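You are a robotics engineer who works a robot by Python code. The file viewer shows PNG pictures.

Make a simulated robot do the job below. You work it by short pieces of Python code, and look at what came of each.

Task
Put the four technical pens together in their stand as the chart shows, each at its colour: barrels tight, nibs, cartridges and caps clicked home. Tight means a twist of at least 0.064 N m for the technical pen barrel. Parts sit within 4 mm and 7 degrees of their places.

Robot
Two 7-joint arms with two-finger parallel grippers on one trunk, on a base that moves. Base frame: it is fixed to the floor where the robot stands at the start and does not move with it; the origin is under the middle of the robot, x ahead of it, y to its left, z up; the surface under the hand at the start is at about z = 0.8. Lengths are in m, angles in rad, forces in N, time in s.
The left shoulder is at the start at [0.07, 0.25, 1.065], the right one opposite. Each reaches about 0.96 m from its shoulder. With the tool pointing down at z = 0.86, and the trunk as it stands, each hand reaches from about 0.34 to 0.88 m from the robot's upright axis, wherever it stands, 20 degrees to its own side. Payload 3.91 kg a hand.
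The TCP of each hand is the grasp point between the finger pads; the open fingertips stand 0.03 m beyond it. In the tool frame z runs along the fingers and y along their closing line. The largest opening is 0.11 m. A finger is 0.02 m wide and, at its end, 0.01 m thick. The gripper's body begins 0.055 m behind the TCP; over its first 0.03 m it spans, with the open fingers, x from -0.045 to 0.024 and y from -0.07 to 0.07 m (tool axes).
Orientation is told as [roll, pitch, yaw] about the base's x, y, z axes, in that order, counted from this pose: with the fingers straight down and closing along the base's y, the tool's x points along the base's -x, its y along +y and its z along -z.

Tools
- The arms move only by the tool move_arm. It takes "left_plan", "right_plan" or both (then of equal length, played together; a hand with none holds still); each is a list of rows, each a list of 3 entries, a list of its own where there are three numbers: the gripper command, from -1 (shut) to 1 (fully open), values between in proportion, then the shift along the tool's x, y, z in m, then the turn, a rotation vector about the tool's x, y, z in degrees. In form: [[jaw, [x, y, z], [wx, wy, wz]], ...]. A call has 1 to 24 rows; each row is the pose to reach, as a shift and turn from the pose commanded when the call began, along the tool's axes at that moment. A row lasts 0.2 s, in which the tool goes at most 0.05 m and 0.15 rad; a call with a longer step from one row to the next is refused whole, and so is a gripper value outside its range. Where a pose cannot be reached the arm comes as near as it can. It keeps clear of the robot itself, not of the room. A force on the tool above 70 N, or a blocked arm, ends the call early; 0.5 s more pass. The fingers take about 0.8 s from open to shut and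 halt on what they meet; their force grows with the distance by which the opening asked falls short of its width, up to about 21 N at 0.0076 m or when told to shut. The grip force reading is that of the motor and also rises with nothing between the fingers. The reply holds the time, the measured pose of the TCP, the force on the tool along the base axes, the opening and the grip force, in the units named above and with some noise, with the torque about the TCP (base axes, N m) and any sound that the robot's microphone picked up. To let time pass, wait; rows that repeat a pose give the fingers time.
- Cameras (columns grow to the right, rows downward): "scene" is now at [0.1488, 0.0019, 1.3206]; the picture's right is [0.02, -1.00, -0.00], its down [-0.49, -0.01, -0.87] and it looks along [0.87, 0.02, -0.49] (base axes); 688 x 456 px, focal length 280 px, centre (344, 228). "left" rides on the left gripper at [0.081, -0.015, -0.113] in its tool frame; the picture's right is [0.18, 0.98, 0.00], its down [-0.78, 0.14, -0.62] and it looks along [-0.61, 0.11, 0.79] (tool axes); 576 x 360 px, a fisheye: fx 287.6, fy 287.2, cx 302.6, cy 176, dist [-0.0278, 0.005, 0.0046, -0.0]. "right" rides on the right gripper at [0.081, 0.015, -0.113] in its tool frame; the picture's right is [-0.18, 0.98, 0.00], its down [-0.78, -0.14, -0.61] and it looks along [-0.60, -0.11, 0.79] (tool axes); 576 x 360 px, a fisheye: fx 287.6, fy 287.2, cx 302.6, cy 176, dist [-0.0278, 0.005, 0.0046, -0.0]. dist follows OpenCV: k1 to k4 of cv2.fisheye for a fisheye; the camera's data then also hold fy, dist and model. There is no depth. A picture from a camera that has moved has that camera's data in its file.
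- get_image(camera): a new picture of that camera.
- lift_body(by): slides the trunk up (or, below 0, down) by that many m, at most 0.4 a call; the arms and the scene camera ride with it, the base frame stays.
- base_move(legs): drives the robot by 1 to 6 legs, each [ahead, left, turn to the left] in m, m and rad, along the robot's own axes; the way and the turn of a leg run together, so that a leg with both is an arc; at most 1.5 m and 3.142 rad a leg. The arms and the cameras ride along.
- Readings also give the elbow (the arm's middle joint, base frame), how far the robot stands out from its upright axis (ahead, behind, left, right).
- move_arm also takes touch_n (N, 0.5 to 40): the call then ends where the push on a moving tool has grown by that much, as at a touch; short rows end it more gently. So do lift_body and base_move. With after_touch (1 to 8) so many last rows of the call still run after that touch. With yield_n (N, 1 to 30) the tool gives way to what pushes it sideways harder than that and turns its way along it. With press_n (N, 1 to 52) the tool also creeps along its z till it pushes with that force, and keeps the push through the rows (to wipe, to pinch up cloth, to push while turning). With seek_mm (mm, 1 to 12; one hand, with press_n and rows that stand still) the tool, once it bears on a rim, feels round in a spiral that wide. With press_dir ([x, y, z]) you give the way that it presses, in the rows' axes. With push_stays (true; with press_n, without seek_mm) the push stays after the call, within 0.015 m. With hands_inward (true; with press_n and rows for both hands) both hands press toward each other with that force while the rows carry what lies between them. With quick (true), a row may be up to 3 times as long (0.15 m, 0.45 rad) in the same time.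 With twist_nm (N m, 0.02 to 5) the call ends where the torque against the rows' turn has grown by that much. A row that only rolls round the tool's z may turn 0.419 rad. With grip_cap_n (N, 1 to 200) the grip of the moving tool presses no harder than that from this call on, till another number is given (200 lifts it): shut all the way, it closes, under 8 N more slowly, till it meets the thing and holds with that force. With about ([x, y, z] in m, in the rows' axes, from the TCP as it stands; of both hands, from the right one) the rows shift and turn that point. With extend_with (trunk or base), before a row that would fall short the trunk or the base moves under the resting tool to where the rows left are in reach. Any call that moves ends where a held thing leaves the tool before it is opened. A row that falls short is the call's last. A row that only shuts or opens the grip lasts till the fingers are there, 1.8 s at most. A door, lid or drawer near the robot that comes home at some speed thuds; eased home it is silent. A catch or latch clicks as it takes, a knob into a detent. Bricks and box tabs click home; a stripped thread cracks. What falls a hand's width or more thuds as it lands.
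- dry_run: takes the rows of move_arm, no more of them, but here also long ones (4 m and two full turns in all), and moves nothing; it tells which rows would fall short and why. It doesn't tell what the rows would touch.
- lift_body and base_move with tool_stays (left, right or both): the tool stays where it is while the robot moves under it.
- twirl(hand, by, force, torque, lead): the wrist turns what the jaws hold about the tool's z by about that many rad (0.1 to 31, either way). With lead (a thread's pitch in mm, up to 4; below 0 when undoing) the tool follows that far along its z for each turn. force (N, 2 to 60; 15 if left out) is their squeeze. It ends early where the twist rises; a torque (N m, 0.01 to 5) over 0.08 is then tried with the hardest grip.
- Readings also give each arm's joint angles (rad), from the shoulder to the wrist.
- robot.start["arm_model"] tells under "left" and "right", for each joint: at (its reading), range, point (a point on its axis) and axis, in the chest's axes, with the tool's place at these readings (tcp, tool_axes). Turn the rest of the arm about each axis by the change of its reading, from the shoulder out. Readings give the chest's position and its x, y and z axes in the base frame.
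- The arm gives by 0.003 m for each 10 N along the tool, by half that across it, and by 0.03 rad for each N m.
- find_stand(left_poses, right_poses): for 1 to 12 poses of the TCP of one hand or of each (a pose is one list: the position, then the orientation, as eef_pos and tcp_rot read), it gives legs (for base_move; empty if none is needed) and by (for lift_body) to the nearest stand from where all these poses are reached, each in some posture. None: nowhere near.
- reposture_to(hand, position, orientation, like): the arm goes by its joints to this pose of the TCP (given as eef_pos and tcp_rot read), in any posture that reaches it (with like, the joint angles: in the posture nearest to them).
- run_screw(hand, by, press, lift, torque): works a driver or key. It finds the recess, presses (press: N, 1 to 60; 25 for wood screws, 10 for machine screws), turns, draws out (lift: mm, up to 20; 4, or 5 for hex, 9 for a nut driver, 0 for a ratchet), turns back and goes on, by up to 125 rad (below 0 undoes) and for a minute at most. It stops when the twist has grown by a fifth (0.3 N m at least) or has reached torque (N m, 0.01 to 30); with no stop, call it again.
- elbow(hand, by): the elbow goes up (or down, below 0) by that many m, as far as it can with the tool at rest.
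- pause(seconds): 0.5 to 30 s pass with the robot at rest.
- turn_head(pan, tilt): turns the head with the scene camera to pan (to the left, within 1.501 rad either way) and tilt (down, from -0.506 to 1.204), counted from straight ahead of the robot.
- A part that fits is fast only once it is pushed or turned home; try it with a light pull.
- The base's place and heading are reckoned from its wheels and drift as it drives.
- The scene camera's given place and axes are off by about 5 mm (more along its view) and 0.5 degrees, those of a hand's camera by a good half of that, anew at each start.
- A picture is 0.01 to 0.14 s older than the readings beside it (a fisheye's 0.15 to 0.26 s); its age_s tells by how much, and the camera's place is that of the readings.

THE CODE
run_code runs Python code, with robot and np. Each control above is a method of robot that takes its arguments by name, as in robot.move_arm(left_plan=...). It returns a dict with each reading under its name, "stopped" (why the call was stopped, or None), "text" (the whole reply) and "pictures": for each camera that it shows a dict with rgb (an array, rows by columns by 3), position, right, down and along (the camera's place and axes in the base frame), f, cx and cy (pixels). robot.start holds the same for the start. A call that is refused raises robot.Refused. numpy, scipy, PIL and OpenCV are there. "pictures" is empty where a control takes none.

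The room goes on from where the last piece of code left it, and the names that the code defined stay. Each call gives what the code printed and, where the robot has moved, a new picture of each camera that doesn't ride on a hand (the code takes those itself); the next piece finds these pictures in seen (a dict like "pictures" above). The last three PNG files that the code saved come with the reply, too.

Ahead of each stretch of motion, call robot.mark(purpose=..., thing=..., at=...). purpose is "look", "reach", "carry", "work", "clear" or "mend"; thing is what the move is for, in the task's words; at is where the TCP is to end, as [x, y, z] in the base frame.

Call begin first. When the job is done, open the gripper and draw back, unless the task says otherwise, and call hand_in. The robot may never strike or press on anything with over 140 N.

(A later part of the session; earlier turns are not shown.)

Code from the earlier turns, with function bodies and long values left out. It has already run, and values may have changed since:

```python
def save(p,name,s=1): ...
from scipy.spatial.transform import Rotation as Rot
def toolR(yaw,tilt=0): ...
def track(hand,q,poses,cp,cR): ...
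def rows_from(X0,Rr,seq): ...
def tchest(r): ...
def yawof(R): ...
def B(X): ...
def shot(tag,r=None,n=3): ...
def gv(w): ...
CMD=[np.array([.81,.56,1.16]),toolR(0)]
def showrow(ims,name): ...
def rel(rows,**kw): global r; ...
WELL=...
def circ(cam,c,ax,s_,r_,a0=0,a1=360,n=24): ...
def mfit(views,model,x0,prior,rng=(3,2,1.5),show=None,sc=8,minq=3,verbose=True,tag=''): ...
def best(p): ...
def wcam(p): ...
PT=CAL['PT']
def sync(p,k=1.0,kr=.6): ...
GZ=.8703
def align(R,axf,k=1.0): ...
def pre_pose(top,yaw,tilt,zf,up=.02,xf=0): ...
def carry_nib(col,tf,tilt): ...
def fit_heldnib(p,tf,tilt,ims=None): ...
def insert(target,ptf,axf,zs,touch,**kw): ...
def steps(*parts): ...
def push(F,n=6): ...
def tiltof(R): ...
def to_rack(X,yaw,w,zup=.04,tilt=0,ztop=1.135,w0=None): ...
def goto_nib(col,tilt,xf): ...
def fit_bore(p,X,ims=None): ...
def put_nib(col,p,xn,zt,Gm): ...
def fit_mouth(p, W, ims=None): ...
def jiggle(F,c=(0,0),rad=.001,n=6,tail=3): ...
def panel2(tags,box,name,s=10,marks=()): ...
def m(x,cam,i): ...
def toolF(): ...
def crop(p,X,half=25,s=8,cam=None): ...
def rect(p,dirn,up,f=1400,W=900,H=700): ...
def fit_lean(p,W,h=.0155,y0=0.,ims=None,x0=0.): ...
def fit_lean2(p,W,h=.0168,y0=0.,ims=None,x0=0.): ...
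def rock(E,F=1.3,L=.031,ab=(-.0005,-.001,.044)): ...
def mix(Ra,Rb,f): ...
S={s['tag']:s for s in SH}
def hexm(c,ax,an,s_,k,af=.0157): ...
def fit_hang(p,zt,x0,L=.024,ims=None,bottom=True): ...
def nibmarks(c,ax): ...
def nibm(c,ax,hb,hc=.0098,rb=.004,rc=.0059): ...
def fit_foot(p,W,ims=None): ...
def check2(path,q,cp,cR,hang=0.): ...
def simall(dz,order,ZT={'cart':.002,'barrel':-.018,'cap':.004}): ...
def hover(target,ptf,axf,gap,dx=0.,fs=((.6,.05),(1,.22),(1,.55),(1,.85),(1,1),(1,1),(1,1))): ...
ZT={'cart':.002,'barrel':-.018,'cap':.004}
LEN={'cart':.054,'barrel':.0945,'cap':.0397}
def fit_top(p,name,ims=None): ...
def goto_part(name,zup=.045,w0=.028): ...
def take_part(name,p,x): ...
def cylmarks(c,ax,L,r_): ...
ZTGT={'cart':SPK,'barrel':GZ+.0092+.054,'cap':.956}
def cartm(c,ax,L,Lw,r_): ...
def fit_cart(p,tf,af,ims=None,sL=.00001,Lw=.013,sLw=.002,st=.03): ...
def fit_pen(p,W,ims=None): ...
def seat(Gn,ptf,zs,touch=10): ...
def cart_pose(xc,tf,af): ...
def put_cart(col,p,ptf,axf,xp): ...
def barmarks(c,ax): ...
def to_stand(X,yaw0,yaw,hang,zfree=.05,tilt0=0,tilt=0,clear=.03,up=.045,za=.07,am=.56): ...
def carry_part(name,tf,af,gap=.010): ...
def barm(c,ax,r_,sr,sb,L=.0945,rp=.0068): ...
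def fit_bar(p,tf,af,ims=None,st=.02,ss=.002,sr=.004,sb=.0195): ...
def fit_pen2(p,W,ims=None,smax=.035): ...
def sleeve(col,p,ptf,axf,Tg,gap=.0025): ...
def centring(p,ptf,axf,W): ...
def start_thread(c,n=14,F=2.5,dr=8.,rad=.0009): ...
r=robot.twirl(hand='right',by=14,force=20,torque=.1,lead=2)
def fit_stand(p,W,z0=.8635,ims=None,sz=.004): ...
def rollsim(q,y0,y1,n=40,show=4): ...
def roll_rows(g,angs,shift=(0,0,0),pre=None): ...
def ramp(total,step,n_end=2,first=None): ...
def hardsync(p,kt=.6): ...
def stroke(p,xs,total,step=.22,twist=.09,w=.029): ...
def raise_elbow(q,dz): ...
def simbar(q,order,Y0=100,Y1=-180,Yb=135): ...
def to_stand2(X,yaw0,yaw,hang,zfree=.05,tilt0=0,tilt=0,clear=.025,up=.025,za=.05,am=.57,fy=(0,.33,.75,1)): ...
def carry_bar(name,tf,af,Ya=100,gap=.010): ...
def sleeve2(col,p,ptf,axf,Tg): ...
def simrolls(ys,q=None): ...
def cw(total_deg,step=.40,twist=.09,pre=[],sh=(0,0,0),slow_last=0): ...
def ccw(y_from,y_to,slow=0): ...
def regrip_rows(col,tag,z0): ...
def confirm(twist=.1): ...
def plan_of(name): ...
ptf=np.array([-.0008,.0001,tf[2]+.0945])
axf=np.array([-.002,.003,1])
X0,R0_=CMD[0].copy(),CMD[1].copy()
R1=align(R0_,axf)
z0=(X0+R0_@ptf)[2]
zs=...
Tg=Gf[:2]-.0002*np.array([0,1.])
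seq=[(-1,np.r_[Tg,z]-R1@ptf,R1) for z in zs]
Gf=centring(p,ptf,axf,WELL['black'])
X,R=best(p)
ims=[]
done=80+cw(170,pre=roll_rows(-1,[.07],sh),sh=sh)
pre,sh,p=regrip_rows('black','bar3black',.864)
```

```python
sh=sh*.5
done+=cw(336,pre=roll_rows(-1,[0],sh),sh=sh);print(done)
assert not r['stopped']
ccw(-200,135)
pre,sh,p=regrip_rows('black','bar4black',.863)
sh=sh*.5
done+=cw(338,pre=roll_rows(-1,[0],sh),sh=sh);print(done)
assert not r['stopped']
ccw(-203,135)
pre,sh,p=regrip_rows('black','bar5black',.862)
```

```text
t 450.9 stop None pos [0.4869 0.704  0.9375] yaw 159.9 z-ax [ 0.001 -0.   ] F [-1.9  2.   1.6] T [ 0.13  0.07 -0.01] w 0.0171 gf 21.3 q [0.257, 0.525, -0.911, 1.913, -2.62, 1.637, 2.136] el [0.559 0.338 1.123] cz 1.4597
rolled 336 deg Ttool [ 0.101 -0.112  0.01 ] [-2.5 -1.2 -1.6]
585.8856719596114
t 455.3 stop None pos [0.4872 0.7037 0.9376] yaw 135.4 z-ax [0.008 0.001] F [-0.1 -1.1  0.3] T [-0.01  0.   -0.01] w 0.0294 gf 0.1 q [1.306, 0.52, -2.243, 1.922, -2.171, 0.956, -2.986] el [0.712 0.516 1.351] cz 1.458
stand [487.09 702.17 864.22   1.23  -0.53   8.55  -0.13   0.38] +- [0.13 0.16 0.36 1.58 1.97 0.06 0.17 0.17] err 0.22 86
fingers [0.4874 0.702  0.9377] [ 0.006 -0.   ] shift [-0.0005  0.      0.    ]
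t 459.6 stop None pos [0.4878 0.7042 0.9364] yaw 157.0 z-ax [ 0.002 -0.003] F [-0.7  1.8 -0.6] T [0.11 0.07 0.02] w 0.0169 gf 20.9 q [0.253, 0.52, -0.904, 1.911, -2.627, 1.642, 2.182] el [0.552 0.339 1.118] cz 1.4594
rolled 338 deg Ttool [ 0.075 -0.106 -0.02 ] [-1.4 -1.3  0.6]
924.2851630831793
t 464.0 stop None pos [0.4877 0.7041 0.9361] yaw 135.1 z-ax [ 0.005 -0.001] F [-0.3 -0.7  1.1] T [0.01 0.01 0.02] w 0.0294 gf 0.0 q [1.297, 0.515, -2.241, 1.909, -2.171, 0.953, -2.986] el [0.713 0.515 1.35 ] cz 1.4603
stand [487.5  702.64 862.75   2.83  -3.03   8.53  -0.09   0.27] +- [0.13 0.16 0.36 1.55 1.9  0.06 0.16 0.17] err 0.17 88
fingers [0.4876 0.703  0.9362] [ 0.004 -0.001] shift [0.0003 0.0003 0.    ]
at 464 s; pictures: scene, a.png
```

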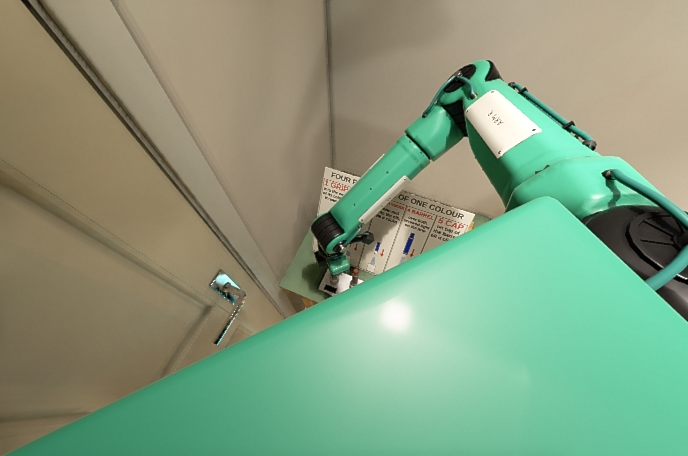

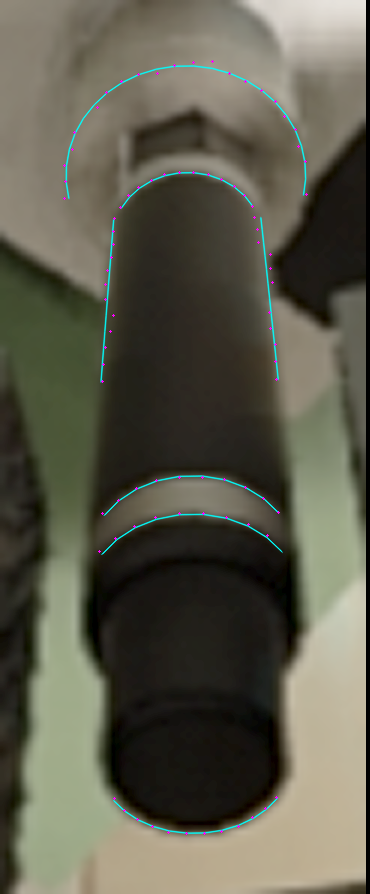

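```python
done+=cw(310,pre=roll_rows(-1,[0]),slow_last=200,twist=.1);print(done)
if r['stopped']: confirm()
p=shot('bar6black',r,n=6);S[p['tag']]=p;ims=[];xs=fit_stand(p,WELL['black'],z0=.862,ims=ims);showrow(ims,'a.png')
```

```text
t 467.7 stop stopped in row 15 (right hand): the torque grew by the amount asked; the commanded pose is now the measured one pos [0.488  0.7032 0.9357] yaw -66.9 z-ax [-0.002  0.   ] F [0.  0.1 1.2] T [ 0.05 -0.   -0.01] w 0.0173 gf 21.2 q [0.691, 0.672, -1.47, 1.913, -2.372, 1.382, 0.143] el [0.663 0.388 1.21 ] cz 1.4583
   >> stopped in row 15 (right hand): the torque grew by the amount asked; the commanded pose is now the measured one
rolled 202 deg Ttool [-0.024  0.044  0.01 ] [ 0.1  0.1 -1.2]
1126.3100816463075
t 468.8 stop stopped in row 4 (right hand): the torque grew by the amount asked; the commanded pose is now the measured one pos [0.487  0.7045 0.9351] yaw -73.0 z-ax [-0.003 -0.001] F [-0.4  0.5  0.3] T [0.09 0.04 0.05] w 0.0172 gf 21.1 q [0.672, 0.668, -1.443, 1.911, -2.381, 1.395, 0.239] el [0.657 0.385 1.206] cz 1.4583
   >> stopped in row 4 (right hand): the torque grew by the amount asked; the commanded pose is now the measured one
rolled 0.107 Ttool [ 0.016  0.099 -0.05 ] [ 0.6 -0.3 -0.3]
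stand [488.71 703.38 861.87  -3.05   5.19   8.82   0.19   0.12] +- [0.06 0.19 0.36 1.2  2.21 0.05 0.1  0.19] err 0.19 89
at 469 s; pictures: scene, a.png
```

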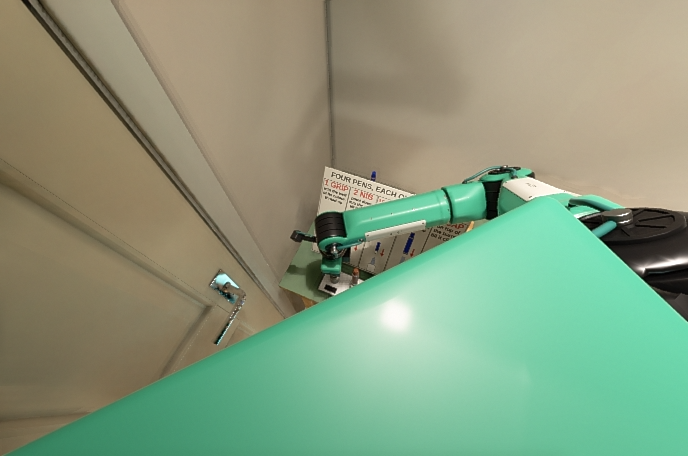

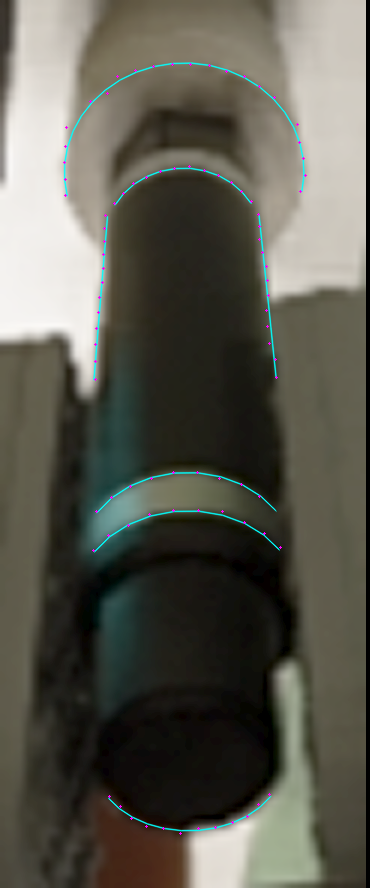

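```python
hardsync(p)
robot.mark(purpose="clear",thing="black barrel",at=B(CMD[0]+[0,0,.07]))
p,x=goto_part('blue barrel',zup=.07,w0=.033)
```

```text
21 rows {'body': (0.015, 'wall'), 'cam': (0.05, 'chart'), 'wrist': (0.021, 'wall'), 'tip': (0.036, 'chart'), 'arm': (0.05, 'wall')} err 0.0002 qend [ 0.97  0.73 -1.38  1.04 -1.93  1.13 -1.95] el [0.709 0.411 1.286] dq/row 0.23
t 473.4 stop None pos [0.8765 0.71   0.9417] yaw -0.3 z-ax [ 0.076 -0.002] F [-0.1 -0.8 -0.9] T [ 0.01  0.02 -0.01] w 0.0313 gf 0.0 q [0.958, 0.738, -1.365, 1.054, -1.944, 1.136, -1.939] el [0.707 0.406 1.284] cz 1.4594
[0.8769 0.7108 0.9421] [ 0.0776 -0.001 ] [0.8767 0.7117 0.9439]
blue barrel [875.71 712.49   6.79  -6.08  -6.34] +- [ 0.07  0.05  0.04 12.7   8.06] err 0.21 44
at 473 s; pictures: scene, right.png, a.png
```

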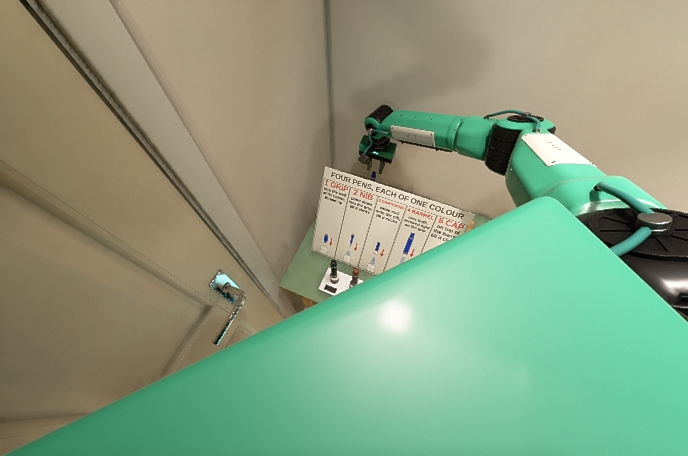

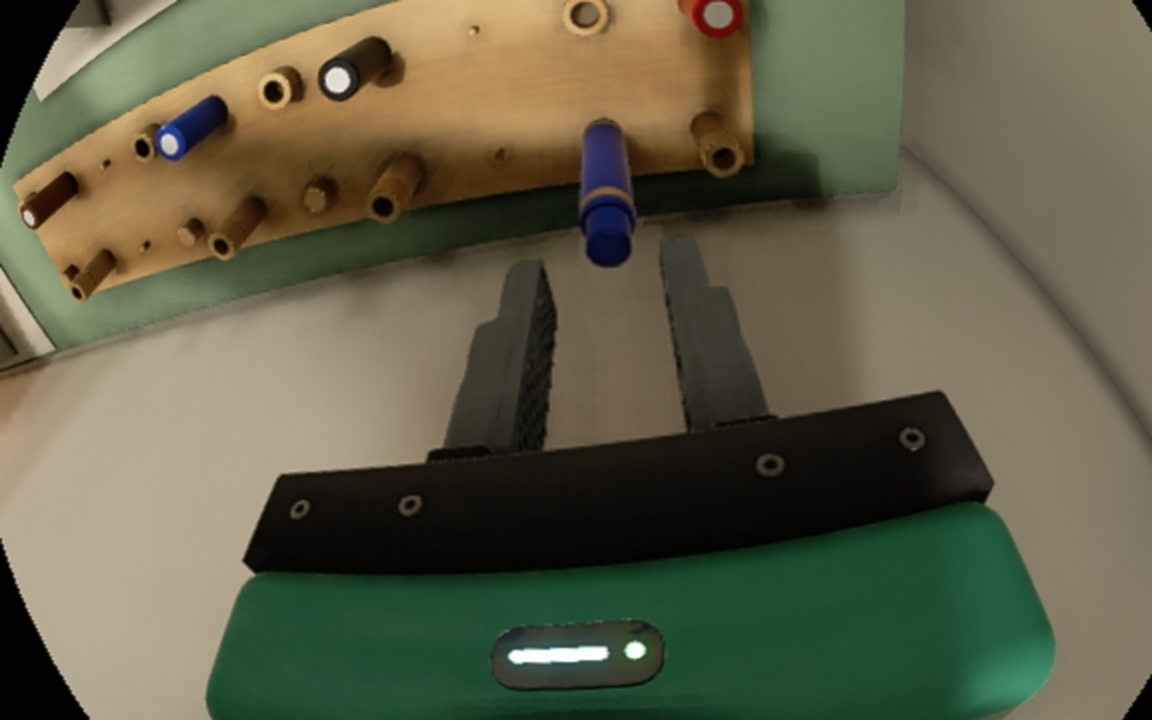

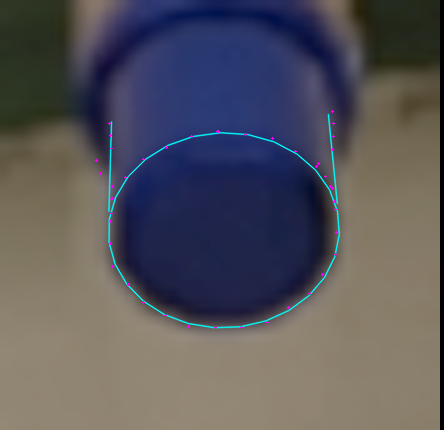

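```python
ph,tf,af=take_part('blue barrel',p,x)
assert .016<r['right_gripper_width']<.0185
p=carry_bar('blue barrel',tf,af)
ims=[];xb=fit_bar(p,tf,af,ims,sr=.005,sb=.0198,ss=.0005);xp=fit_pen2(p,WELL['blue'],ims);showrow(ims,'a.png');save(p,'right.png',2)
X,R=best(p);ptf=np.array([xb[0]+.0945*xb[2],xb[1]+.0945*xb[3],tf[2]+.0945]);print(ptf.round(4),(X+R@ptf).round(4))
```

```text
t 475.4 stop None pos [0.8736 0.7115 0.886 ] yaw 0.2 z-ax [ 0.075 -0.002] F [ 0.3 -0.3 -0.4] T [-0.01  0.01 -0.01] w 0.0177 gf 21.7 q [0.904, 0.646, -1.372, 0.885, -1.937, 1.044, -2.012] el [0.691 0.433 1.258] cz 1.4594
top in fingers [-0.0023  0.0004 -0.0156] axis [0.077 0.001 0.997] w 0.0177
22 rows {'body': (0.016, 'wall'), 'cam': (0.046, 'chart'), 'wrist': (0.023, 'wall'), 'tip': (0.031, 'chart'), 'arm': (0.053, 'wall')} err 0.0002 qend [ 0.82  1.07 -1.68  2.36 -2.43  1.26 -2.62] el [0.703 0.272 1.315] dq/row 0.16
dry: every row is in reach
t 479.8 stop None pos [0.4868 0.5685 1.024 ] yaw 100.3 z-ax [-0.012  0.076] F [-0.6  0.4 -0.2] T [-0.01  0.01 -0.02] w 0.0177 gf 21.6 q [0.82, 1.075, -1.677, 2.381, -2.435, 1.274, -2.618] el [0.703 0.273 1.317] cz 1.4566
[0.4865 0.5684 1.0251] [-0.0131  0.0768] [0.4869 0.5704 1.0223]
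barrel [-0.81  0.49 58.04 -3.71  8.68  4.54 20.02] +- [0.4  0.14 4.74 1.97 0.06 0.32 0.47] err 0.18 49
pen [485.92 572.72  -2.7    3.51   5.73] +- [0.1  0.08 3.24 4.56 0.06] err 0.09 53
[0.0047 0.0001 0.0789] [0.4862 0.5698 0.9461]
at 480 s; pictures: scene, a.png, right.png
```

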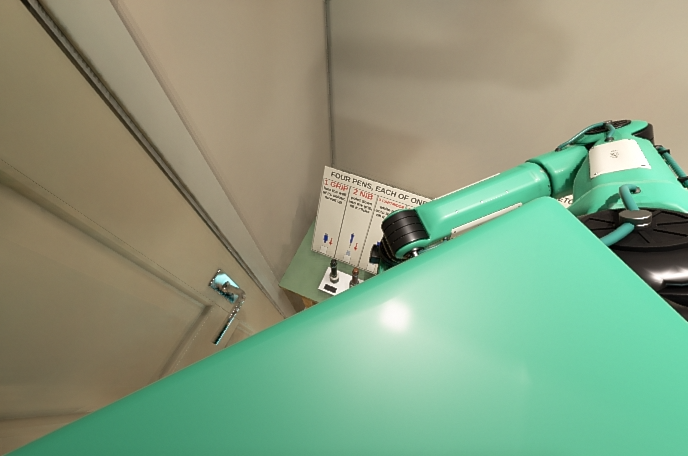

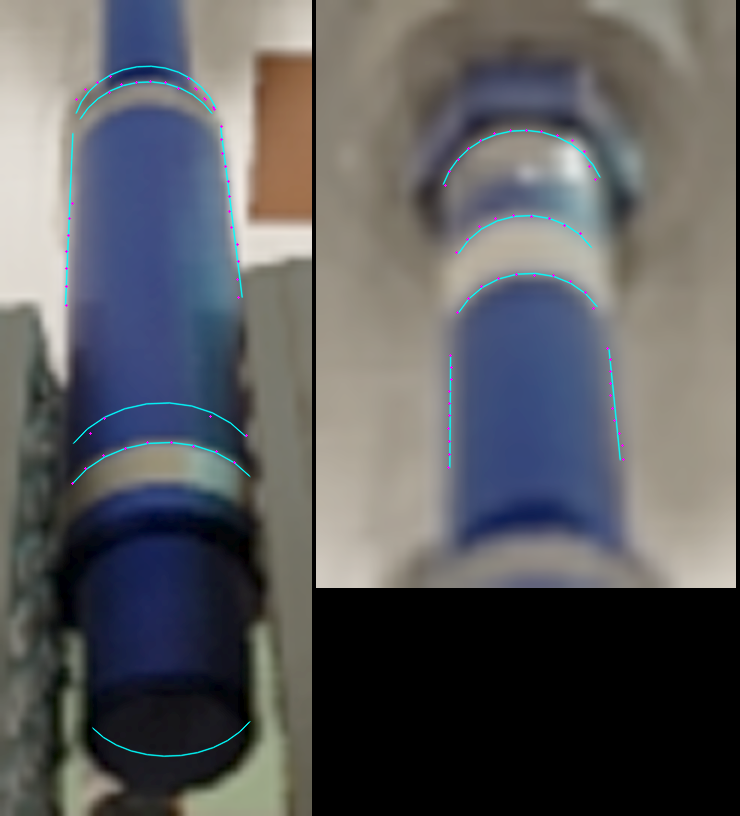

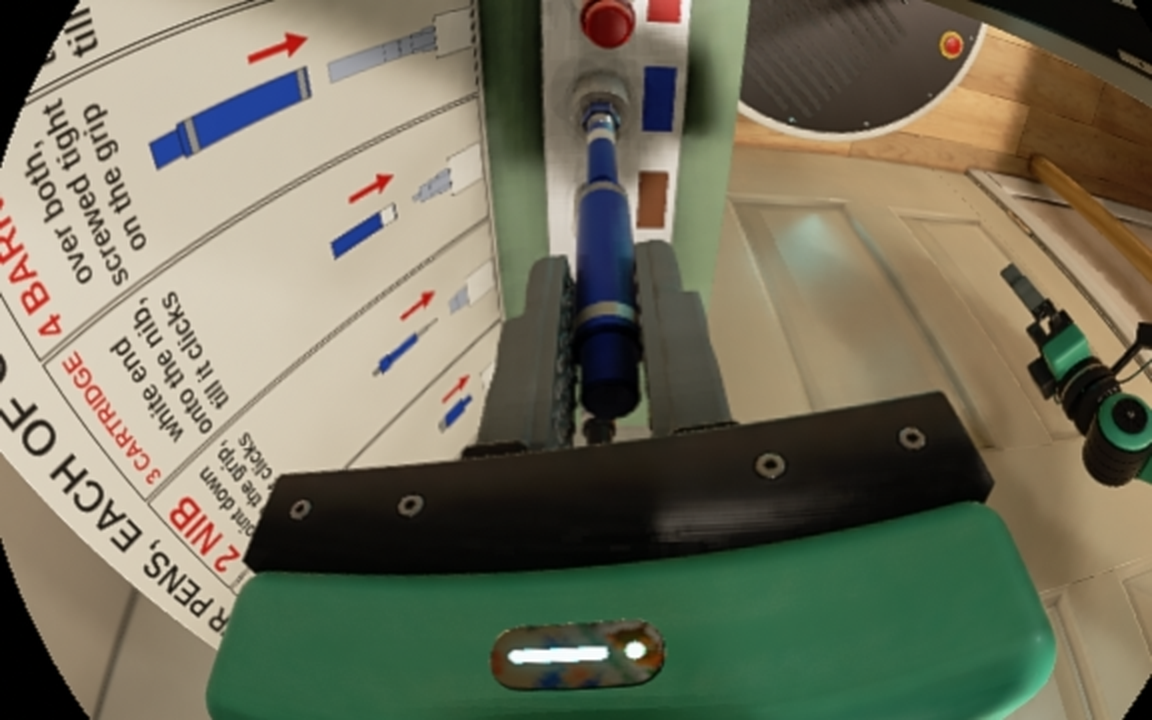

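```python
ims=[];tf2=tf.copy();tf2[0]=-.004
xb=fit_bar(p,tf2,af,ims,sr=.0053,sb=.02,ss=.0005);xb0=fit_bar(ph,tf2,af,ims,sr=.0053,sb=.02,ss=.0005);showrow(ims,'a.png')
X,R=best(p);ptf=np.array([xb[0]+.0945*xb[2],xb[1]+.0945*xb[3],tf[2]+.0945]);print(ptf.round(4),(X+R@ptf).round(4))
```

```text
barrel [-5.1  -0.26 81.85  2.72  8.91  5.9  19.98] +- [0.1  0.09 1.79 1.38 0.05 0.24 0.14] err 0.21 73
barrel [-5.31 -0.39 90.01  4.93  9.01  6.77 19.9 ] +- [0.08 0.09 1.77 1.5  0.07 0.24 0.14] err 0.30 81
[ 0.0026 -0.      0.0789] [0.486  0.5719 0.9462]
at 480 s; pictures: a.png
```

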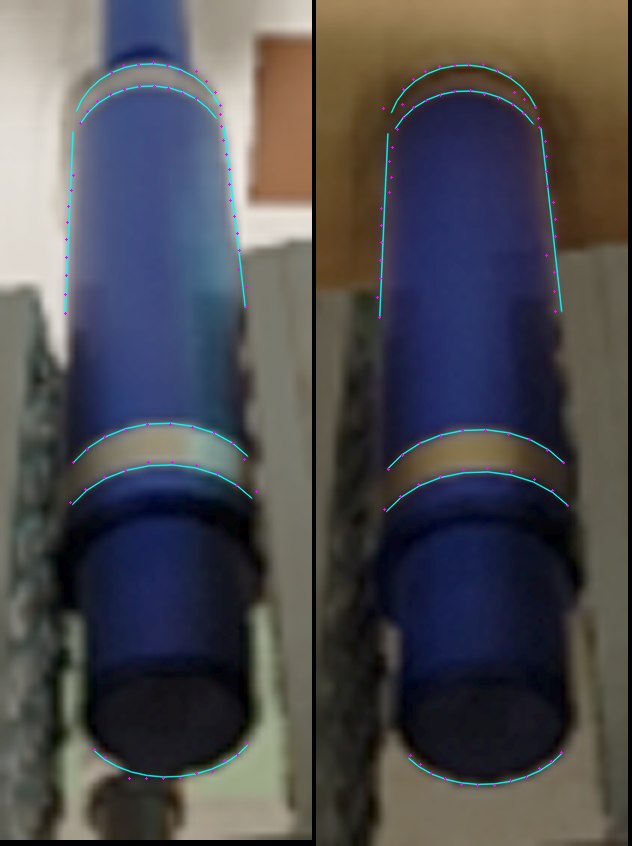

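```python
tf=np.array([-.0033,0,-.0175])
xb=fit_bar(p,tf,af,None,sr=.0055,sb=.02,ss=.0005)
ptf=np.array([xb[0]+.0945*xb[2],-.0001,tf[2]+.0945]);axf=np.array([xb[2],.001,1]);print(ptf.round(4),(X+R@ptf).round(4),(R@axf).round(3))
assert abs(xb[2]-.077)<.012
p=sleeve2('blue',p,ptf,axf,np.array([.4859,.5725]))
Gf=centring(p,ptf,axf,WELL['blue'])
```

```text
barrel [-3.14  0.04 68.77  1.14  8.8   5.99 19.43] +- [0.1  0.09 1.74 1.36 0.05 0.24 0.15] err 0.23 74
[ 0.0034 -0.0001  0.077 ] [0.4862 0.571  0.9481] [-0.002  0.009 -1.002]
t 484.3 stop stopped in row 13 (right hand): the force on the tool changed by as much as was asked; the commanded pose now lies on the row's line, as far along as the tool got pos [0.4848 0.5726 0.949 ] yaw 100.2 z-ax [-0.007  0.068] F [-0.5 -0.3  0.1] T [-0.01  0.04  0.02] w 0.0177 gf 21.4 q [0.737, 0.988, -1.735, 2.19, -2.539, 1.157, -2.615] el [0.693 0.289 1.282] cz 1.46
   >> stopped in row 13 (right hand): the force on the tool changed by as much as was asked; the commanded pose now lies on the row's line, as far along as the tool got
bottom [0.4848 0.5737 0.8721] [ 0.002  0.001 -1.002] [ 0.2  0.6 -0.1]
foot [484.95 572.76] +- [0.1  0.08] err 0.15 16
foot [0.4849 0.5728 0.8703] bottom-thread x,y,z [-0.001  -0.      0.0018]
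at 484 s; pictures: scene, a.png
```

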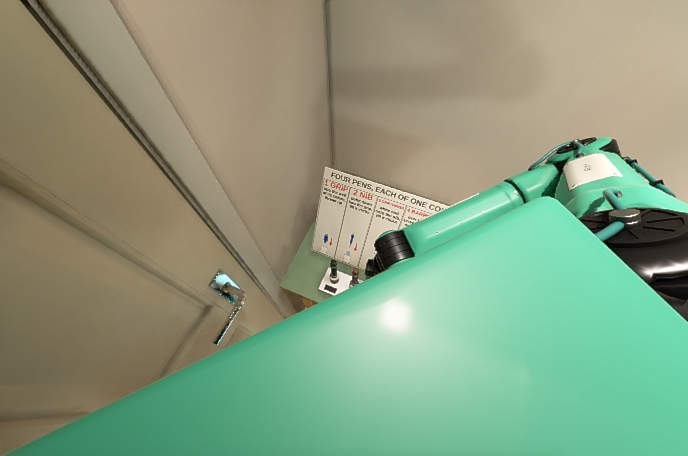

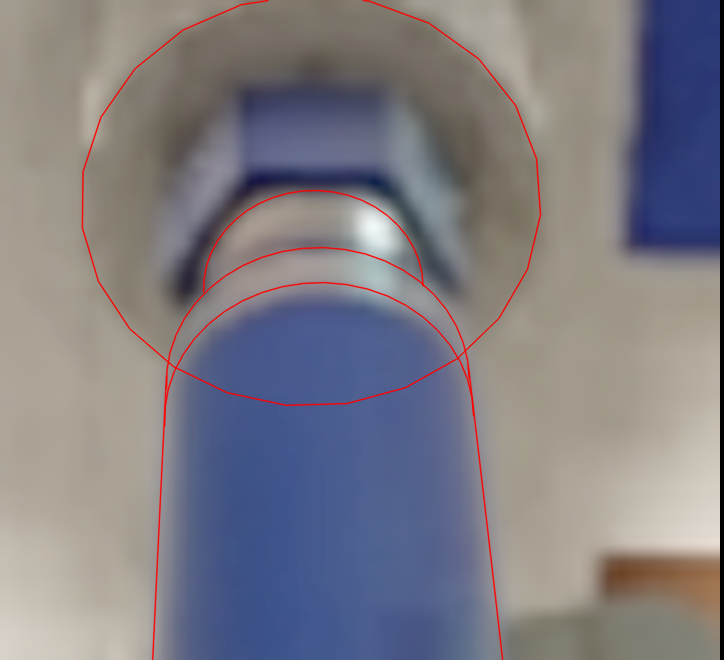

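```python
sync(p,kr=.3)
robot.mark(purpose="work",thing="blue barrel, screwed tight on its grip",at=B([*WELL['blue'][:2],.938]))
ptf=np.array([.0028,-.0001,.0783]);axf=np.array([.078,.001,1]);an=axf/np.linalg.norm(axf)
c_=np.array([.0011,0.]);rows=[];n=22
for k in range(n):
    a_=k*np.pi/3.5;rr=.0009*min(1,k/4)*(1 if k<11 else 0)
    rows.append([-1,[float(c_[0]+rr*np.cos(a_)),float(c_[1]+rr*np.sin(a_)),0.],[float(v) for v in an*8.2*min(k+1,n-1)]])
rel(rows,press_n=2.5,press_dir=[float(v) for v in an],about=[float(v) for v in ptf])
p=shot('barin2blue',r,n=8);S[p['tag']]=p;X,R=best(p);print(toolF(),'bottom',(X+R@ptf).round(4),(R@axf).round(3),yawof(R))
ims=[];xs=fit_stand(p,WELL['blue'],z0=.865,ims=ims);showrow(ims,'a.png')
```

```text
t 488.9 stop None pos [0.4849 0.5773 0.9426] yaw -72.3 z-ax [ 0.026 -0.093] F [-0.2 -1.6  2.2] T [-0.2  -0.02  0.  ] w 0.0177 gf 21.8 q [0.173, 0.813, -1.021, 2.131, -2.583, 1.583, 0.042] el [0.594 0.243 1.179] cz 1.4603
[-1.7 -0.7 -2. ] bottom [0.487  0.573  0.8642] [ 0.003 -0.019 -1.003] -72.30419576381755
stand [486.72 572.64 862.77  27.86 -50.86   8.83   0.19  -0.29] +- [0.08 0.22 0.43 2.04 3.74 0.06 0.1  0.22] err 0.23 80
at 489 s; pictures: scene, a.png
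```

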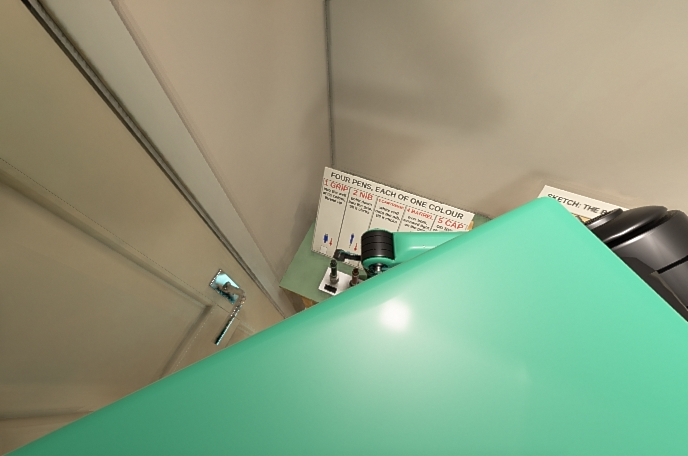

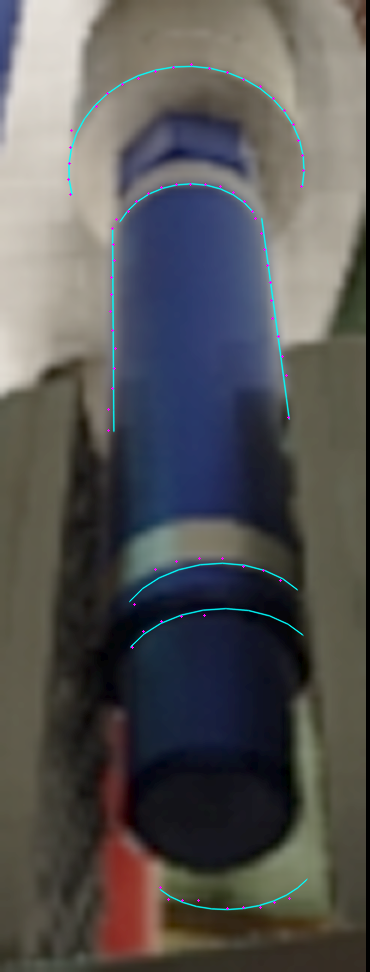

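```python
X,R=best(p);y0=yawof(R);Ru=toolR(y0,0);pre_=Rot.from_matrix(R.T@Ru).as_rotvec()
Xc=np.array([.4864,.5725,.9395]);sh0=R.T@(Xc-X);print(pre_.round(3),sh0.round(4))
cp,cR=tchest(r);q1=track('right',np.array(r['right_joint angles']),[(Xc,Ru)],cp,cR)[0][0]
simrolls([y0,136,-208,136,-208,136,-190],q1)
T_=np.radians(136-y0);a1=T_-np.radians(35);n=int(np.ceil((a1-.43)/.41));angs=list(np.cumsum([.18]+[(a1-.43)/n]*n+[.25]));angs+=list(a1+np.radians(35)*np.arange(1,6)/5)+[T_]*2
rows=roll_rows(gv(.029),[0])+roll_rows(gv(.029),[0],sh0*.5,pre_*.5)+roll_rows(gv(.029),[0]+[-a_ for a_ in angs],sh0,pre_);print(len(rows))
rel(rows)
pre,sh,p=regrip_rows('blue','bar3blue',.864)
```

```text
[-0.004  0.097 -0.   ] [-0.0048 -0.0011  0.0034]
-72.30419576381755 -> 136 [ 1.22  0.79 -2.32  2.14 -2.46  0.98 -2.94] [0.73  0.401 1.349] err 0.0002 dq/deg [1.6 0.7 1.9 0.  0.1 0.7 0.9]
136 -> -208 [ 0.06  0.83 -0.9   2.14 -2.61  1.48  2.34] [0.577 0.217 1.181] err 0.0002 dq/deg [0.2 0.1 0.3 0.  0.1 0.1 0.9]
-208 -> 136 [ 1.22  0.8  -2.32  2.14 -2.46  0.98 -2.95] [0.73  0.4   1.349] err 0.0002 dq/deg [0.2 0.1 0.3 0.  0.1 0.1 0.9]
136 -> -208 [ 0.05  0.83 -0.9   2.14 -2.61  1.48  2.33] [0.576 0.217 1.18 ] err 0.0002 dq/deg [0.2 0.1 0.3 0.  0.1 0.1 0.9]
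-208 -> 136 [ 1.22  0.8  -2.31  2.14 -2.46  0.98 -2.95] [0.73  0.4   1.349] err 0.0002 dq/deg [0.2 0.1 0.3 0.  0.1 0.1 0.9]
136 -> -190 [ 0.12  0.86 -0.98  2.14 -2.59  1.45  2.07] [0.592 0.223 1.19 ] err 0.0002 dq/deg [0.2 0.1 0.3 0.  0.1 0.1 0.9]
19
t 493.9 stop None pos [0.486  0.5718 0.9369] yaw 136.2 z-ax [-0.002  0.008] F [-0.5  0.  -0.4] T [0.01 0.01 0.  ] w 0.0295 gf 0.1 q [1.115, 0.848, -2.199, 2.149, -2.484, 1.033, -3.011] el [0.727 0.373 1.331] cz 1.4611
stand [485.58 570.09 861.41 -17.84  35.14   8.85  -0.48   1.17] +- [0.15 0.16 0.37 1.97 2.26 0.07 0.16 0.17] err 0.29 88
fingers [0.4859 0.5708 0.9379] [-0.003  0.008] shift [-0.0017 -0.      0.    ]
at 494 s; pictures: scene, a.png
```

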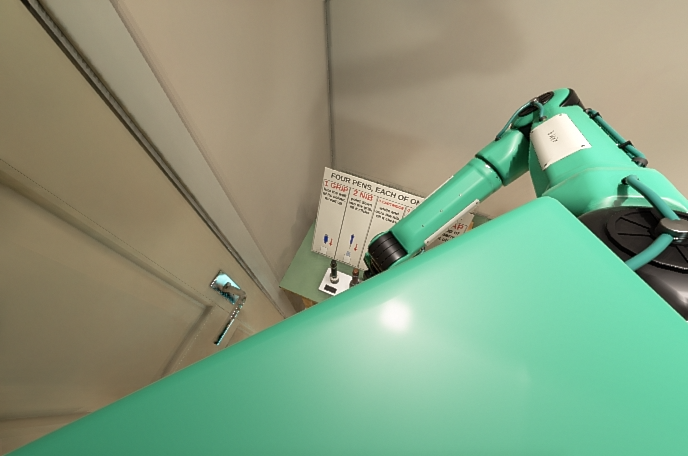

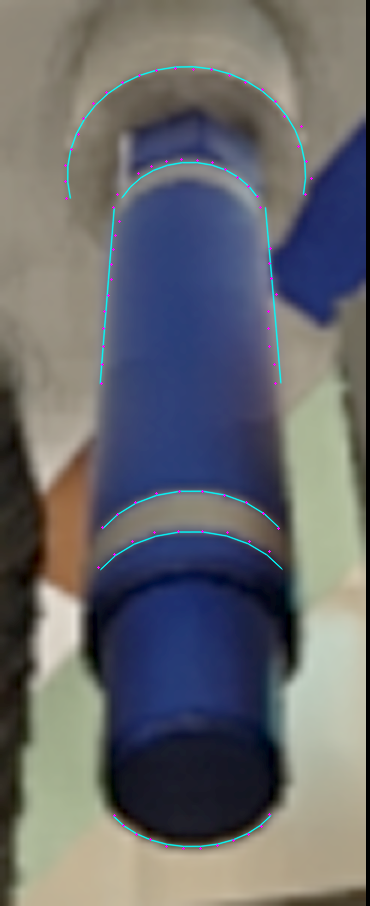

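```python
def fit_stand(p,W,z0=.8635,ims=None,sz=.002):
    def m(x,cam,i):
        ax=np.array([-x[3],-x[4],-1.]);b=np.array([x[0],x[1],x[2]]);c=b-ax*.0945
        return barm(c,ax,x[5],.0056,.0198)(cam)+[circ(cam,[x[0]+x[6],x[1]+x[7],.8485],[0,0,1],0,.0148,-100,100,24)]
    def mw(x,cam,i): return [circ(cam,[x[0],x[1],.8485],[0,0,1],0,.0148,-100,100,24)]
    w=mfit([wcam(p)],mw,W[:2],[.003,.003],rng=(4,3,2),verbose=False)
    return mfit([wcam(p)],m,[w[0],w[1],z0,0,0,.0087,0,0],[.001,.001,sz,.008,.008,.0002,.0003,.0003],rng=(2.5,2,1.5),show=ims,sc=6,tag='stand')
pre,sh,p=regrip_rows('blue','bar3blue',.8645)
for t,c in (('bar6black','black'),('bar6brown','brown'),('bar7red','red'),('bar3brown','brown')): print(t,end=' ');fit_stand(S[t],WELL[c],z0=.862)
```

```text
stand [485.12 571.13 863.88   3.61   1.14   8.6   -0.06   0.23] +- [0.13 0.15 0.33 1.45 1.67 0.06 0.14 0.16] err 0.20 101
fingers [0.4859 0.5708 0.9379] [-0.003  0.008] shift [-0.0008  0.0001  0.    ]
bar6black stand [488.72 703.41 861.82  -2.98   4.58   8.82   0.18   0.1 ] +- [0.06 0.18 0.34 1.13 1.84 0.05 0.09 0.18] err 0.17 101
bar6brown stand [487.51 636.53 861.74  -4.21   7.2    8.82   0.01   0.24] +- [0.06 0.17 0.33 1.17 1.81 0.05 0.1  0.18] err 0.15 98
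bar7red stand [484.47 504.82 862.26   6.09   1.75   8.76  -0.09   0.18] +- [0.19 0.11 0.35 1.87 1.4  0.07 0.19 0.13] err 0.19 95
bar3brown stand [486.36 637.88 863.8    2.39   4.83   8.88   0.41   0.08] +- [0.13 0.14 0.33 1.48 1.61 0.06 0.15 0.16] err 0.18 98
at 494 s; pictures: a.png
```

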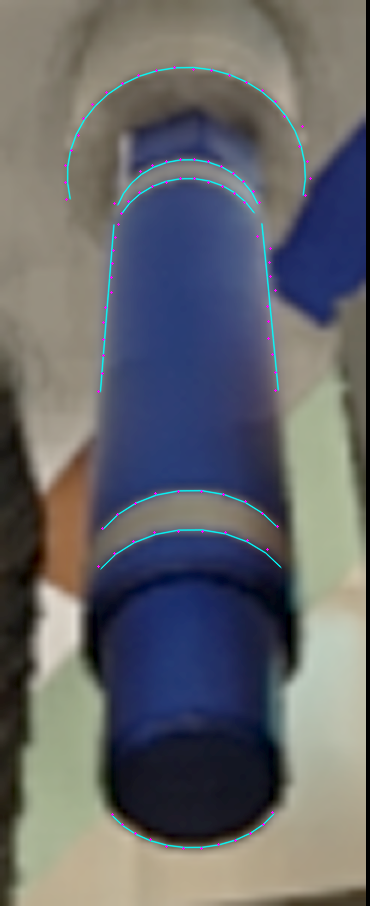

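```python
done=172;sh=sh*.6
done+=cw(346,pre=roll_rows(-1,[0],sh),sh=sh);print(done)
assert not r['stopped']
ccw(-210,135)
pre,sh,p=regrip_rows('blue','bar4blue',.863)
sh=sh*.5
done+=cw(346,pre=roll_rows(-1,[0],sh),sh=sh);print(done)
assert not r['stopped']
ccw(-211,135)
pre,sh,p=regrip_rows('blue','bar5blue',.8625)
```

```text
t 498.3 stop None pos [0.4844 0.5715 0.9388] yaw 150.1 z-ax [0.005 0.007] F [1.7 0.1 2. ] T [ 0.05 -0.22  0.03] w 0.0175 gf 21.0 q [-0.073, 0.763, -0.756, 2.155, -2.681, 1.522, 2.276] el [0.543 0.204 1.162] cz 1.4599
rolled 346 deg Ttool [ 0.151  0.161 -0.031] [ 1.4 -1.  -2. ]
518.077125578321
t 502.8 stop None pos [0.4842 0.573  0.9373] yaw 135.1 z-ax [-0.004  0.011] F [-0.3 -0.3  0. ] T [-0.03 -0.02  0.01] w 0.0293 gf 0.1 q [1.112, 0.85, -2.196, 2.152, -2.487, 1.035, -2.991] el [0.726 0.374 1.328] cz 1.4592
stand [485.08 571.59 864.26   5.19   3.36   8.79   0.11   0.37] +- [0.12 0.15 0.32 1.42 1.65 0.06 0.14 0.16] err 0.18 99
fingers [0.4842 0.5718 0.9376] [-0.006  0.011] shift [ 0.0007 -0.0009  0.    ]
t 507.4 stop None pos [0.4832 0.5725 0.9369] yaw 149.2 z-ax [-0.004  0.006] F [ 0.3  0.2 -1.5] T [ 0.05 -0.04 -0.02] w 0.0169 gf 20.4 q [-0.077, 0.756, -0.749, 2.149, -2.676, 1.522, 2.285] el [0.54  0.205 1.163] cz 1.4592
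rolled 346 deg Ttool [0.063 0.01  0.02 ] [ 0.2 -0.4  1.5]
863.9823638181027
t 511.8 stop None pos [0.4835 0.5727 0.9368] yaw 135.5 z-ax [-0.005  0.013] F [ 0.2 -0.9  0. ] T [-0.05  0.    0.01] w 0.0288 gf 0.1 q [1.115, 0.852, -2.197, 2.152, -2.487, 1.031, -2.997] el [0.73  0.374 1.328] cz 1.4593
stand [484.43 572.26 862.25   4.28   2.33   8.77   0.15   0.01] +- [0.12 0.15 0.33 1.41 1.7  0.06 0.15 0.17] err 0.20 100
fingers [0.4841 0.5719 0.9366] [-0.007  0.012] shift [ 0.0001 -0.0007  0.    ]
at 512 s; pictures: scene, a.png
```

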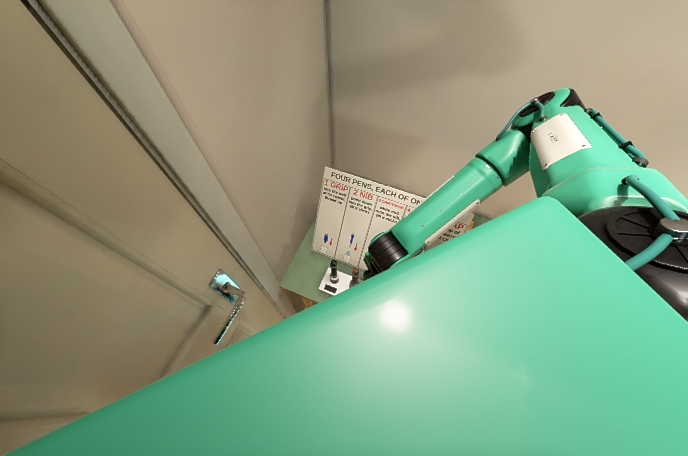

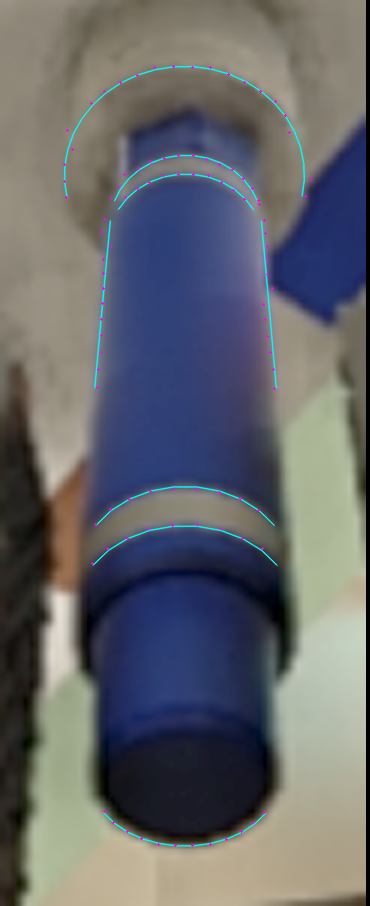

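```python
sh=sh*.5
done+=cw(350,pre=roll_rows(-1,[0],sh),sh=sh,slow_last=170,twist=.1);print(done)
if r['stopped']: confirm()
p=shot('bar6blue',r,n=6);S[p['tag']]=p;ims=[];xs=fit_stand(p,WELL['blue'],z0=.862,ims=ims);showrow(ims,'a.png')
```

```text
t 516.3 stop stopped in row 19 (right hand): the torque grew by the amount asked; the commanded pose is now the measured one pos [0.4852 0.5722 0.9355] yaw -149.2 z-ax [-0.003  0.002] F [ 0.8 -0.5 -0.3] T [-0.02 -0.05  0.02] w 0.0177 gf 21.5 q [0.141, 0.874, -1.025, 2.147, -2.594, 1.429, 1.384] el [0.602 0.226 1.193] cz 1.4593
   >> stopped in row 19 (right hand): the torque grew by the amount asked; the commanded pose is now the measured one
rolled 285 deg Ttool [-0.04   0.031 -0.02 ] [0.4 0.8 0.3]
1148.6384137583996
t 517.6 stop stopped in row 5 (right hand): the torque grew by the amount asked; the commanded pose is now the measured one pos [0.4855 0.5722 0.9354] yaw -156.5 z-ax [-0.002  0.001] F [ 0.7  0.6 -0.5] T [ 0.01 -0.1   0.05] w 0.0175 gf 21.2 q [0.113, 0.862, -0.99, 2.145, -2.602, 1.443, 1.494] el [0.593 0.223 1.19 ] cz 1.4594
   >> stopped in row 5 (right hand): the torque grew by the amount asked; the commanded pose is now the measured one
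rolled 0.128 Ttool [-0.027  0.095 -0.05 ] [ 0.9 -0.2  0.5]
stand [485.53 571.12 861.8    8.68   6.46   8.81  -0.03  -0.2 ] +- [0.2  0.09 0.43 2.1  1.41 0.06 0.21 0.11] err 0.20 99
at 518 s; pictures: scene, a.png
```

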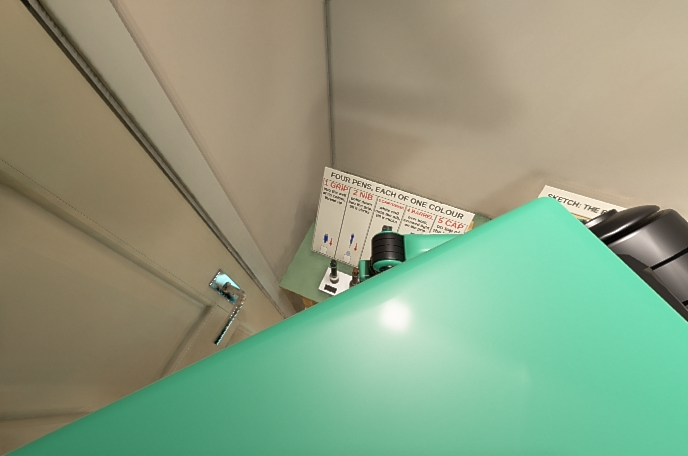

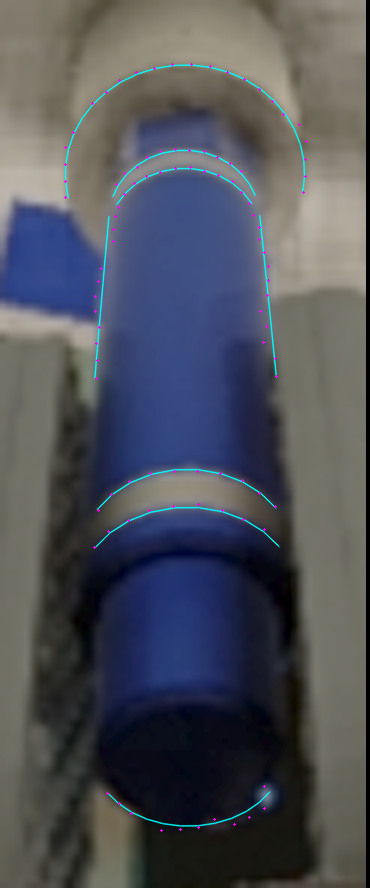

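```python
hardsync(p);cp,cR=tchest(r);qn=np.array(r['right_joint angles'])
def simcap(q,order):
    keep=[CMD[0].copy(),CMD[1].copy()]
    def run(path,hang,tag):
        nonlocal q
        res,Q,err,el=check2(path,q,cp,cR,hang);q=Q[-1];CMD[0]=path[-1][:3].copy();CMD[1]=toolR(*path[-1][3:5])
        print('%-14s'%tag,len(path),{k:v for k,v in res.items() if v[0]<.05},'err %.4f'%err,'q4 %.2f'%Q[:,3].max(),q.round(2),el.round(2))
    def down(dz_,y):
        c=np.r_[CMD[0],y,tiltof(CMD[1]),-1];return np.array([c,c-[0,0,dz_/2,0,0,0],c-[0,0,dz_,0,0,0]])
    try:
        for i,name in enumerate(order):
            col,k=name.split();yaw,tilt=plan_of(name);zt=ZT[k];hang=zt+LEN[k]
            Xp=pre_pose(PT[name],yaw,tilt,zt,up=.042-zt)
            run(to_rack(Xp,yaw,.031,zup=.07 if i==0 else .05,tilt=tilt,w0=.031),0,name);run(down(.042-zt,yaw),0,'  grasp')
            run(to_stand(np.r_[WELL[col][:2],ZTGT[k]+.01+hang],yaw,-60.5,hang,zfree=.06,clear=.025,up=.025,za=.05,am=.57),hang,'  carry');run(down(.026,-60.5),0,'  in')
    finally: CMD[0],CMD[1]=keep
simcap(qn,['blue cap','brown cap','black cap','red cap'])
print();simcap(raise_elbow(qn,.07),['blue cap','brown cap','black cap','red cap'])
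```

```text
blue cap       24 {'body': (0.043, 'c'), 'tip': (0.033, 'c'), 'arm': (0.04, 'c')} err 0.0002 q4 2.33 [ 0.41  1.01 -0.92  1.4  -2.06  1.1  -0.88] [0.66 0.24 1.26]
  grasp        3 {'arm': (0.018, 'c')} err 0.0001 q4 1.40 [ 0.4   0.94 -0.94  1.29 -2.08  1.04 -0.93] [0.65 0.26 1.24]
  carry        19 {'body': (0.044, 'c'), 'tip': (0.031, 'c'), 'arm': (0.022, 'c')} err 0.0002 q4 2.35 [ 0.3   0.96 -1.09  2.31 -2.46  1.53 -0.06] [0.64 0.23 1.23]
  in           3 {} err 0.0001 q4 2.31 [ 0.28  0.94 -1.11  2.25 -2.5   1.48 -0.08] [0.63 0.23 1.22]
brown cap      20 {'body': (0.038, 'c'), 'tip': (0.032, 'c')} err 0.0001 q4 2.38 [ 0.25  1.27 -1.01  1.49 -1.89  0.83 -0.96] [0.66 0.17 1.33]
  grasp        3 {'arm': (0.036, 'c')} err 0.0001 q4 1.49 [ 0.25  1.19 -1.03  1.39 -1.91  0.8  -1.  ] [0.65 0.18 1.3 ]
  carry        21 {'body': (0.04, 'c'), 'tip': (0.031, 'c'), 'arm': (0.039, 'c')} err 0.0002 q4 2.24 [ 0.42  0.8  -1.1   2.2  -2.42  1.62 -0.07] [0.64 0.3  1.2 ]
  in           3 {} err 0.0001 q4 2.20 [ 0.39  0.79 -1.12  2.14 -2.46  1.57 -0.09] [0.63 0.3  1.19]
black cap      19 {'body': (0.046, 'w'), 'tip': (0.032, 'c'), 'arm': (0.036, 'c')} err 0.0001 q4 2.24 [ 0.54  0.82 -0.93  1.26 -2.14  1.2  -0.88] [0.66 0.32 1.22]
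  grasp        3 {'body': (0.046, 'w'), 'arm': (0.012, 'c')} err 0.0001 q4 1.26 [ 0.53  0.76 -0.94  1.14 -2.15  1.14 -0.92] [0.65 0.33 1.21]
  carry        19 {'body': (0.045, 'w'), 'tip': (0.031, 'c'), 'arm': (0.017, 'c')} err 0.0001 q4 2.09 [ 0.52  0.65 -1.12  2.06 -2.39  1.67 -0.08] [0.63 0.36 1.18]
  in           3 {} err 0.0000 q4 2.06 [ 0.5   0.64 -1.14  2.   -2.43  1.61 -0.1 ] [0.63 0.36 1.17]
red cap        19 {'body': (0.038, 'w'), 'cam': (0.024, 'l'), 'tip': (0.032, 'c'), 'arm': (0.032, 'c')} err 0.0002 q4 2.09 [ 0.76  0.5  -0.98  0.88 -2.19  1.24 -0.93] [0.65 0.46 1.21]
  grasp        3 {'body': (0.038, 'w'), 'cam': (0.024, 'l'), 'arm': (0.009, 'c')} err 0.0001 q4 0.88 [ 0.76  0.43 -0.98  0.72 -2.19  1.16 -0.99] [0.64 0.48 1.2 ]
  carry        21 {'body': (0.038, 'w'), 'cam': (0.024, 'l'), 'tip': (0.032, 'c'), 'arm': (0.014, 'c')} err 0.0002 q4 2.43 [ 0.15  1.13 -1.06  2.4  -2.52  1.4  -0.05] [0.64 0.18 1.28]
  in           3 {} err 0.0001 q4 2.40 [ 0.13  1.11 -1.08  2.34 -2.56  1.36 -0.07] [0.63 0.18 1.27]

blue cap       24 {'body': (0.043, 'c'), 'tip': (0.033, 'c')} err 0.0002 q4 2.33 [ 0.85  1.08 -1.6   1.4  -1.84  0.86 -0.77] [0.71 0.27 1.32]
  grasp        3 {'arm': (0.038, 'c')} err 0.0001 q4 1.40 [ 0.8   1.01 -1.61  1.29 -1.83  0.81 -0.81] [0.7  0.29 1.3 ]
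  carry        19 {'body': (0.044, 'c'), 'tip': (0.031, 'c'), 'arm': (0.041, 'c')} err 0.0002 q4 2.35 [ 0.83  1.01 -1.69  2.31 -2.39  1.33  0.18] [0.7  0.29 1.3 ]
  in           3 {} err 0.0001 q4 2.31 [ 0.79  0.99 -1.71  2.25 -2.43  1.28  0.17] [0.7  0.29 1.29]
brown cap      20 {'body': (0.038, 'c'), 'tip': (0.032, 'c')} err 0.0001 q4 2.38 [ 0.81  1.31 -1.74  1.5  -1.77  0.67 -0.89] [0.69 0.2  1.37]
  grasp        3 {'arm': (0.042, 'c')} err 0.0001 q4 1.50 [ 0.77  1.23 -1.76  1.39 -1.74  0.6  -0.92] [0.69 0.22 1.35]
  carry        21 {'body': (0.04, 'c'), 'tip': (0.031, 'c'), 'arm': (0.045, 'c')} err 0.0002 q4 2.24 [ 0.9   0.86 -1.66  2.2  -2.29  1.37  0.18] [0.71 0.35 1.29]
  in           3 {} err 0.0000 q4 2.20 [ 0.87  0.84 -1.68  2.14 -2.33  1.33  0.17] [0.7  0.35 1.28]
black cap      19 {'body': (0.046, 'w'), 'tip': (0.032, 'c')} err 0.0001 q4 2.24 [ 0.9   0.9  -1.56  1.26 -1.84  0.96 -0.75] [0.71 0.34 1.3 ]
  grasp        3 {'body': (0.046, 'w'), 'arm': (0.038, 'c')} err 0.0001 q4 1.26 [ 0.86  0.83 -1.57  1.14 -1.83  0.9  -0.8 ] [0.7  0.36 1.27]
  carry        19 {'body': (0.045, 'w'), 'tip': (0.031, 'c'), 'arm': (0.042, 'c')} err 0.0002 q4 2.09 [ 0.96  0.71 -1.65  2.06 -2.21  1.39  0.17] [0.7  0.41 1.28]
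  in           3 {} err 0.0000 q4 2.06 [ 0.93  0.7  -1.67  2.   -2.24  1.35  0.16] [0.7  0.41 1.27]
red cap        19 {'body': (0.038, 'w'), 'cam': (0.024, 'l'), 'tip': (0.032, 'c')} err 0.0002 q4 2.09 [ 0.97  0.56 -1.5   0.88 -1.82  1.06 -0.83] [0.69 0.47 1.27]
  grasp        3 {'body': (0.038, 'w'), 'cam': (0.024, 'l'), 'arm': (0.029, 'c')} err 0.0001 q4 0.88 [ 0.93  0.48 -1.5   0.72 -1.8   1.   -0.91] [0.67 0.49 1.24]
  carry        21 {'body': (0.038, 'w'), 'cam': (0.024, 'l'), 'tip': (0.032, 'c'), 'arm': (0.034, 'c')} err 0.0002 q4 2.43 [ 0.76  1.18 -1.75  2.4  -2.5   1.24  0.17] [0.69 0.23 1.33]
  in           3 {} err 0.0001 q4 2.40 [ 0.73  1.15 -1.76  2.34 -2.54  1.2   0.17] [0.69 0.24 1.32]
at 518 s; pictures: none, as the robot has not moved
```

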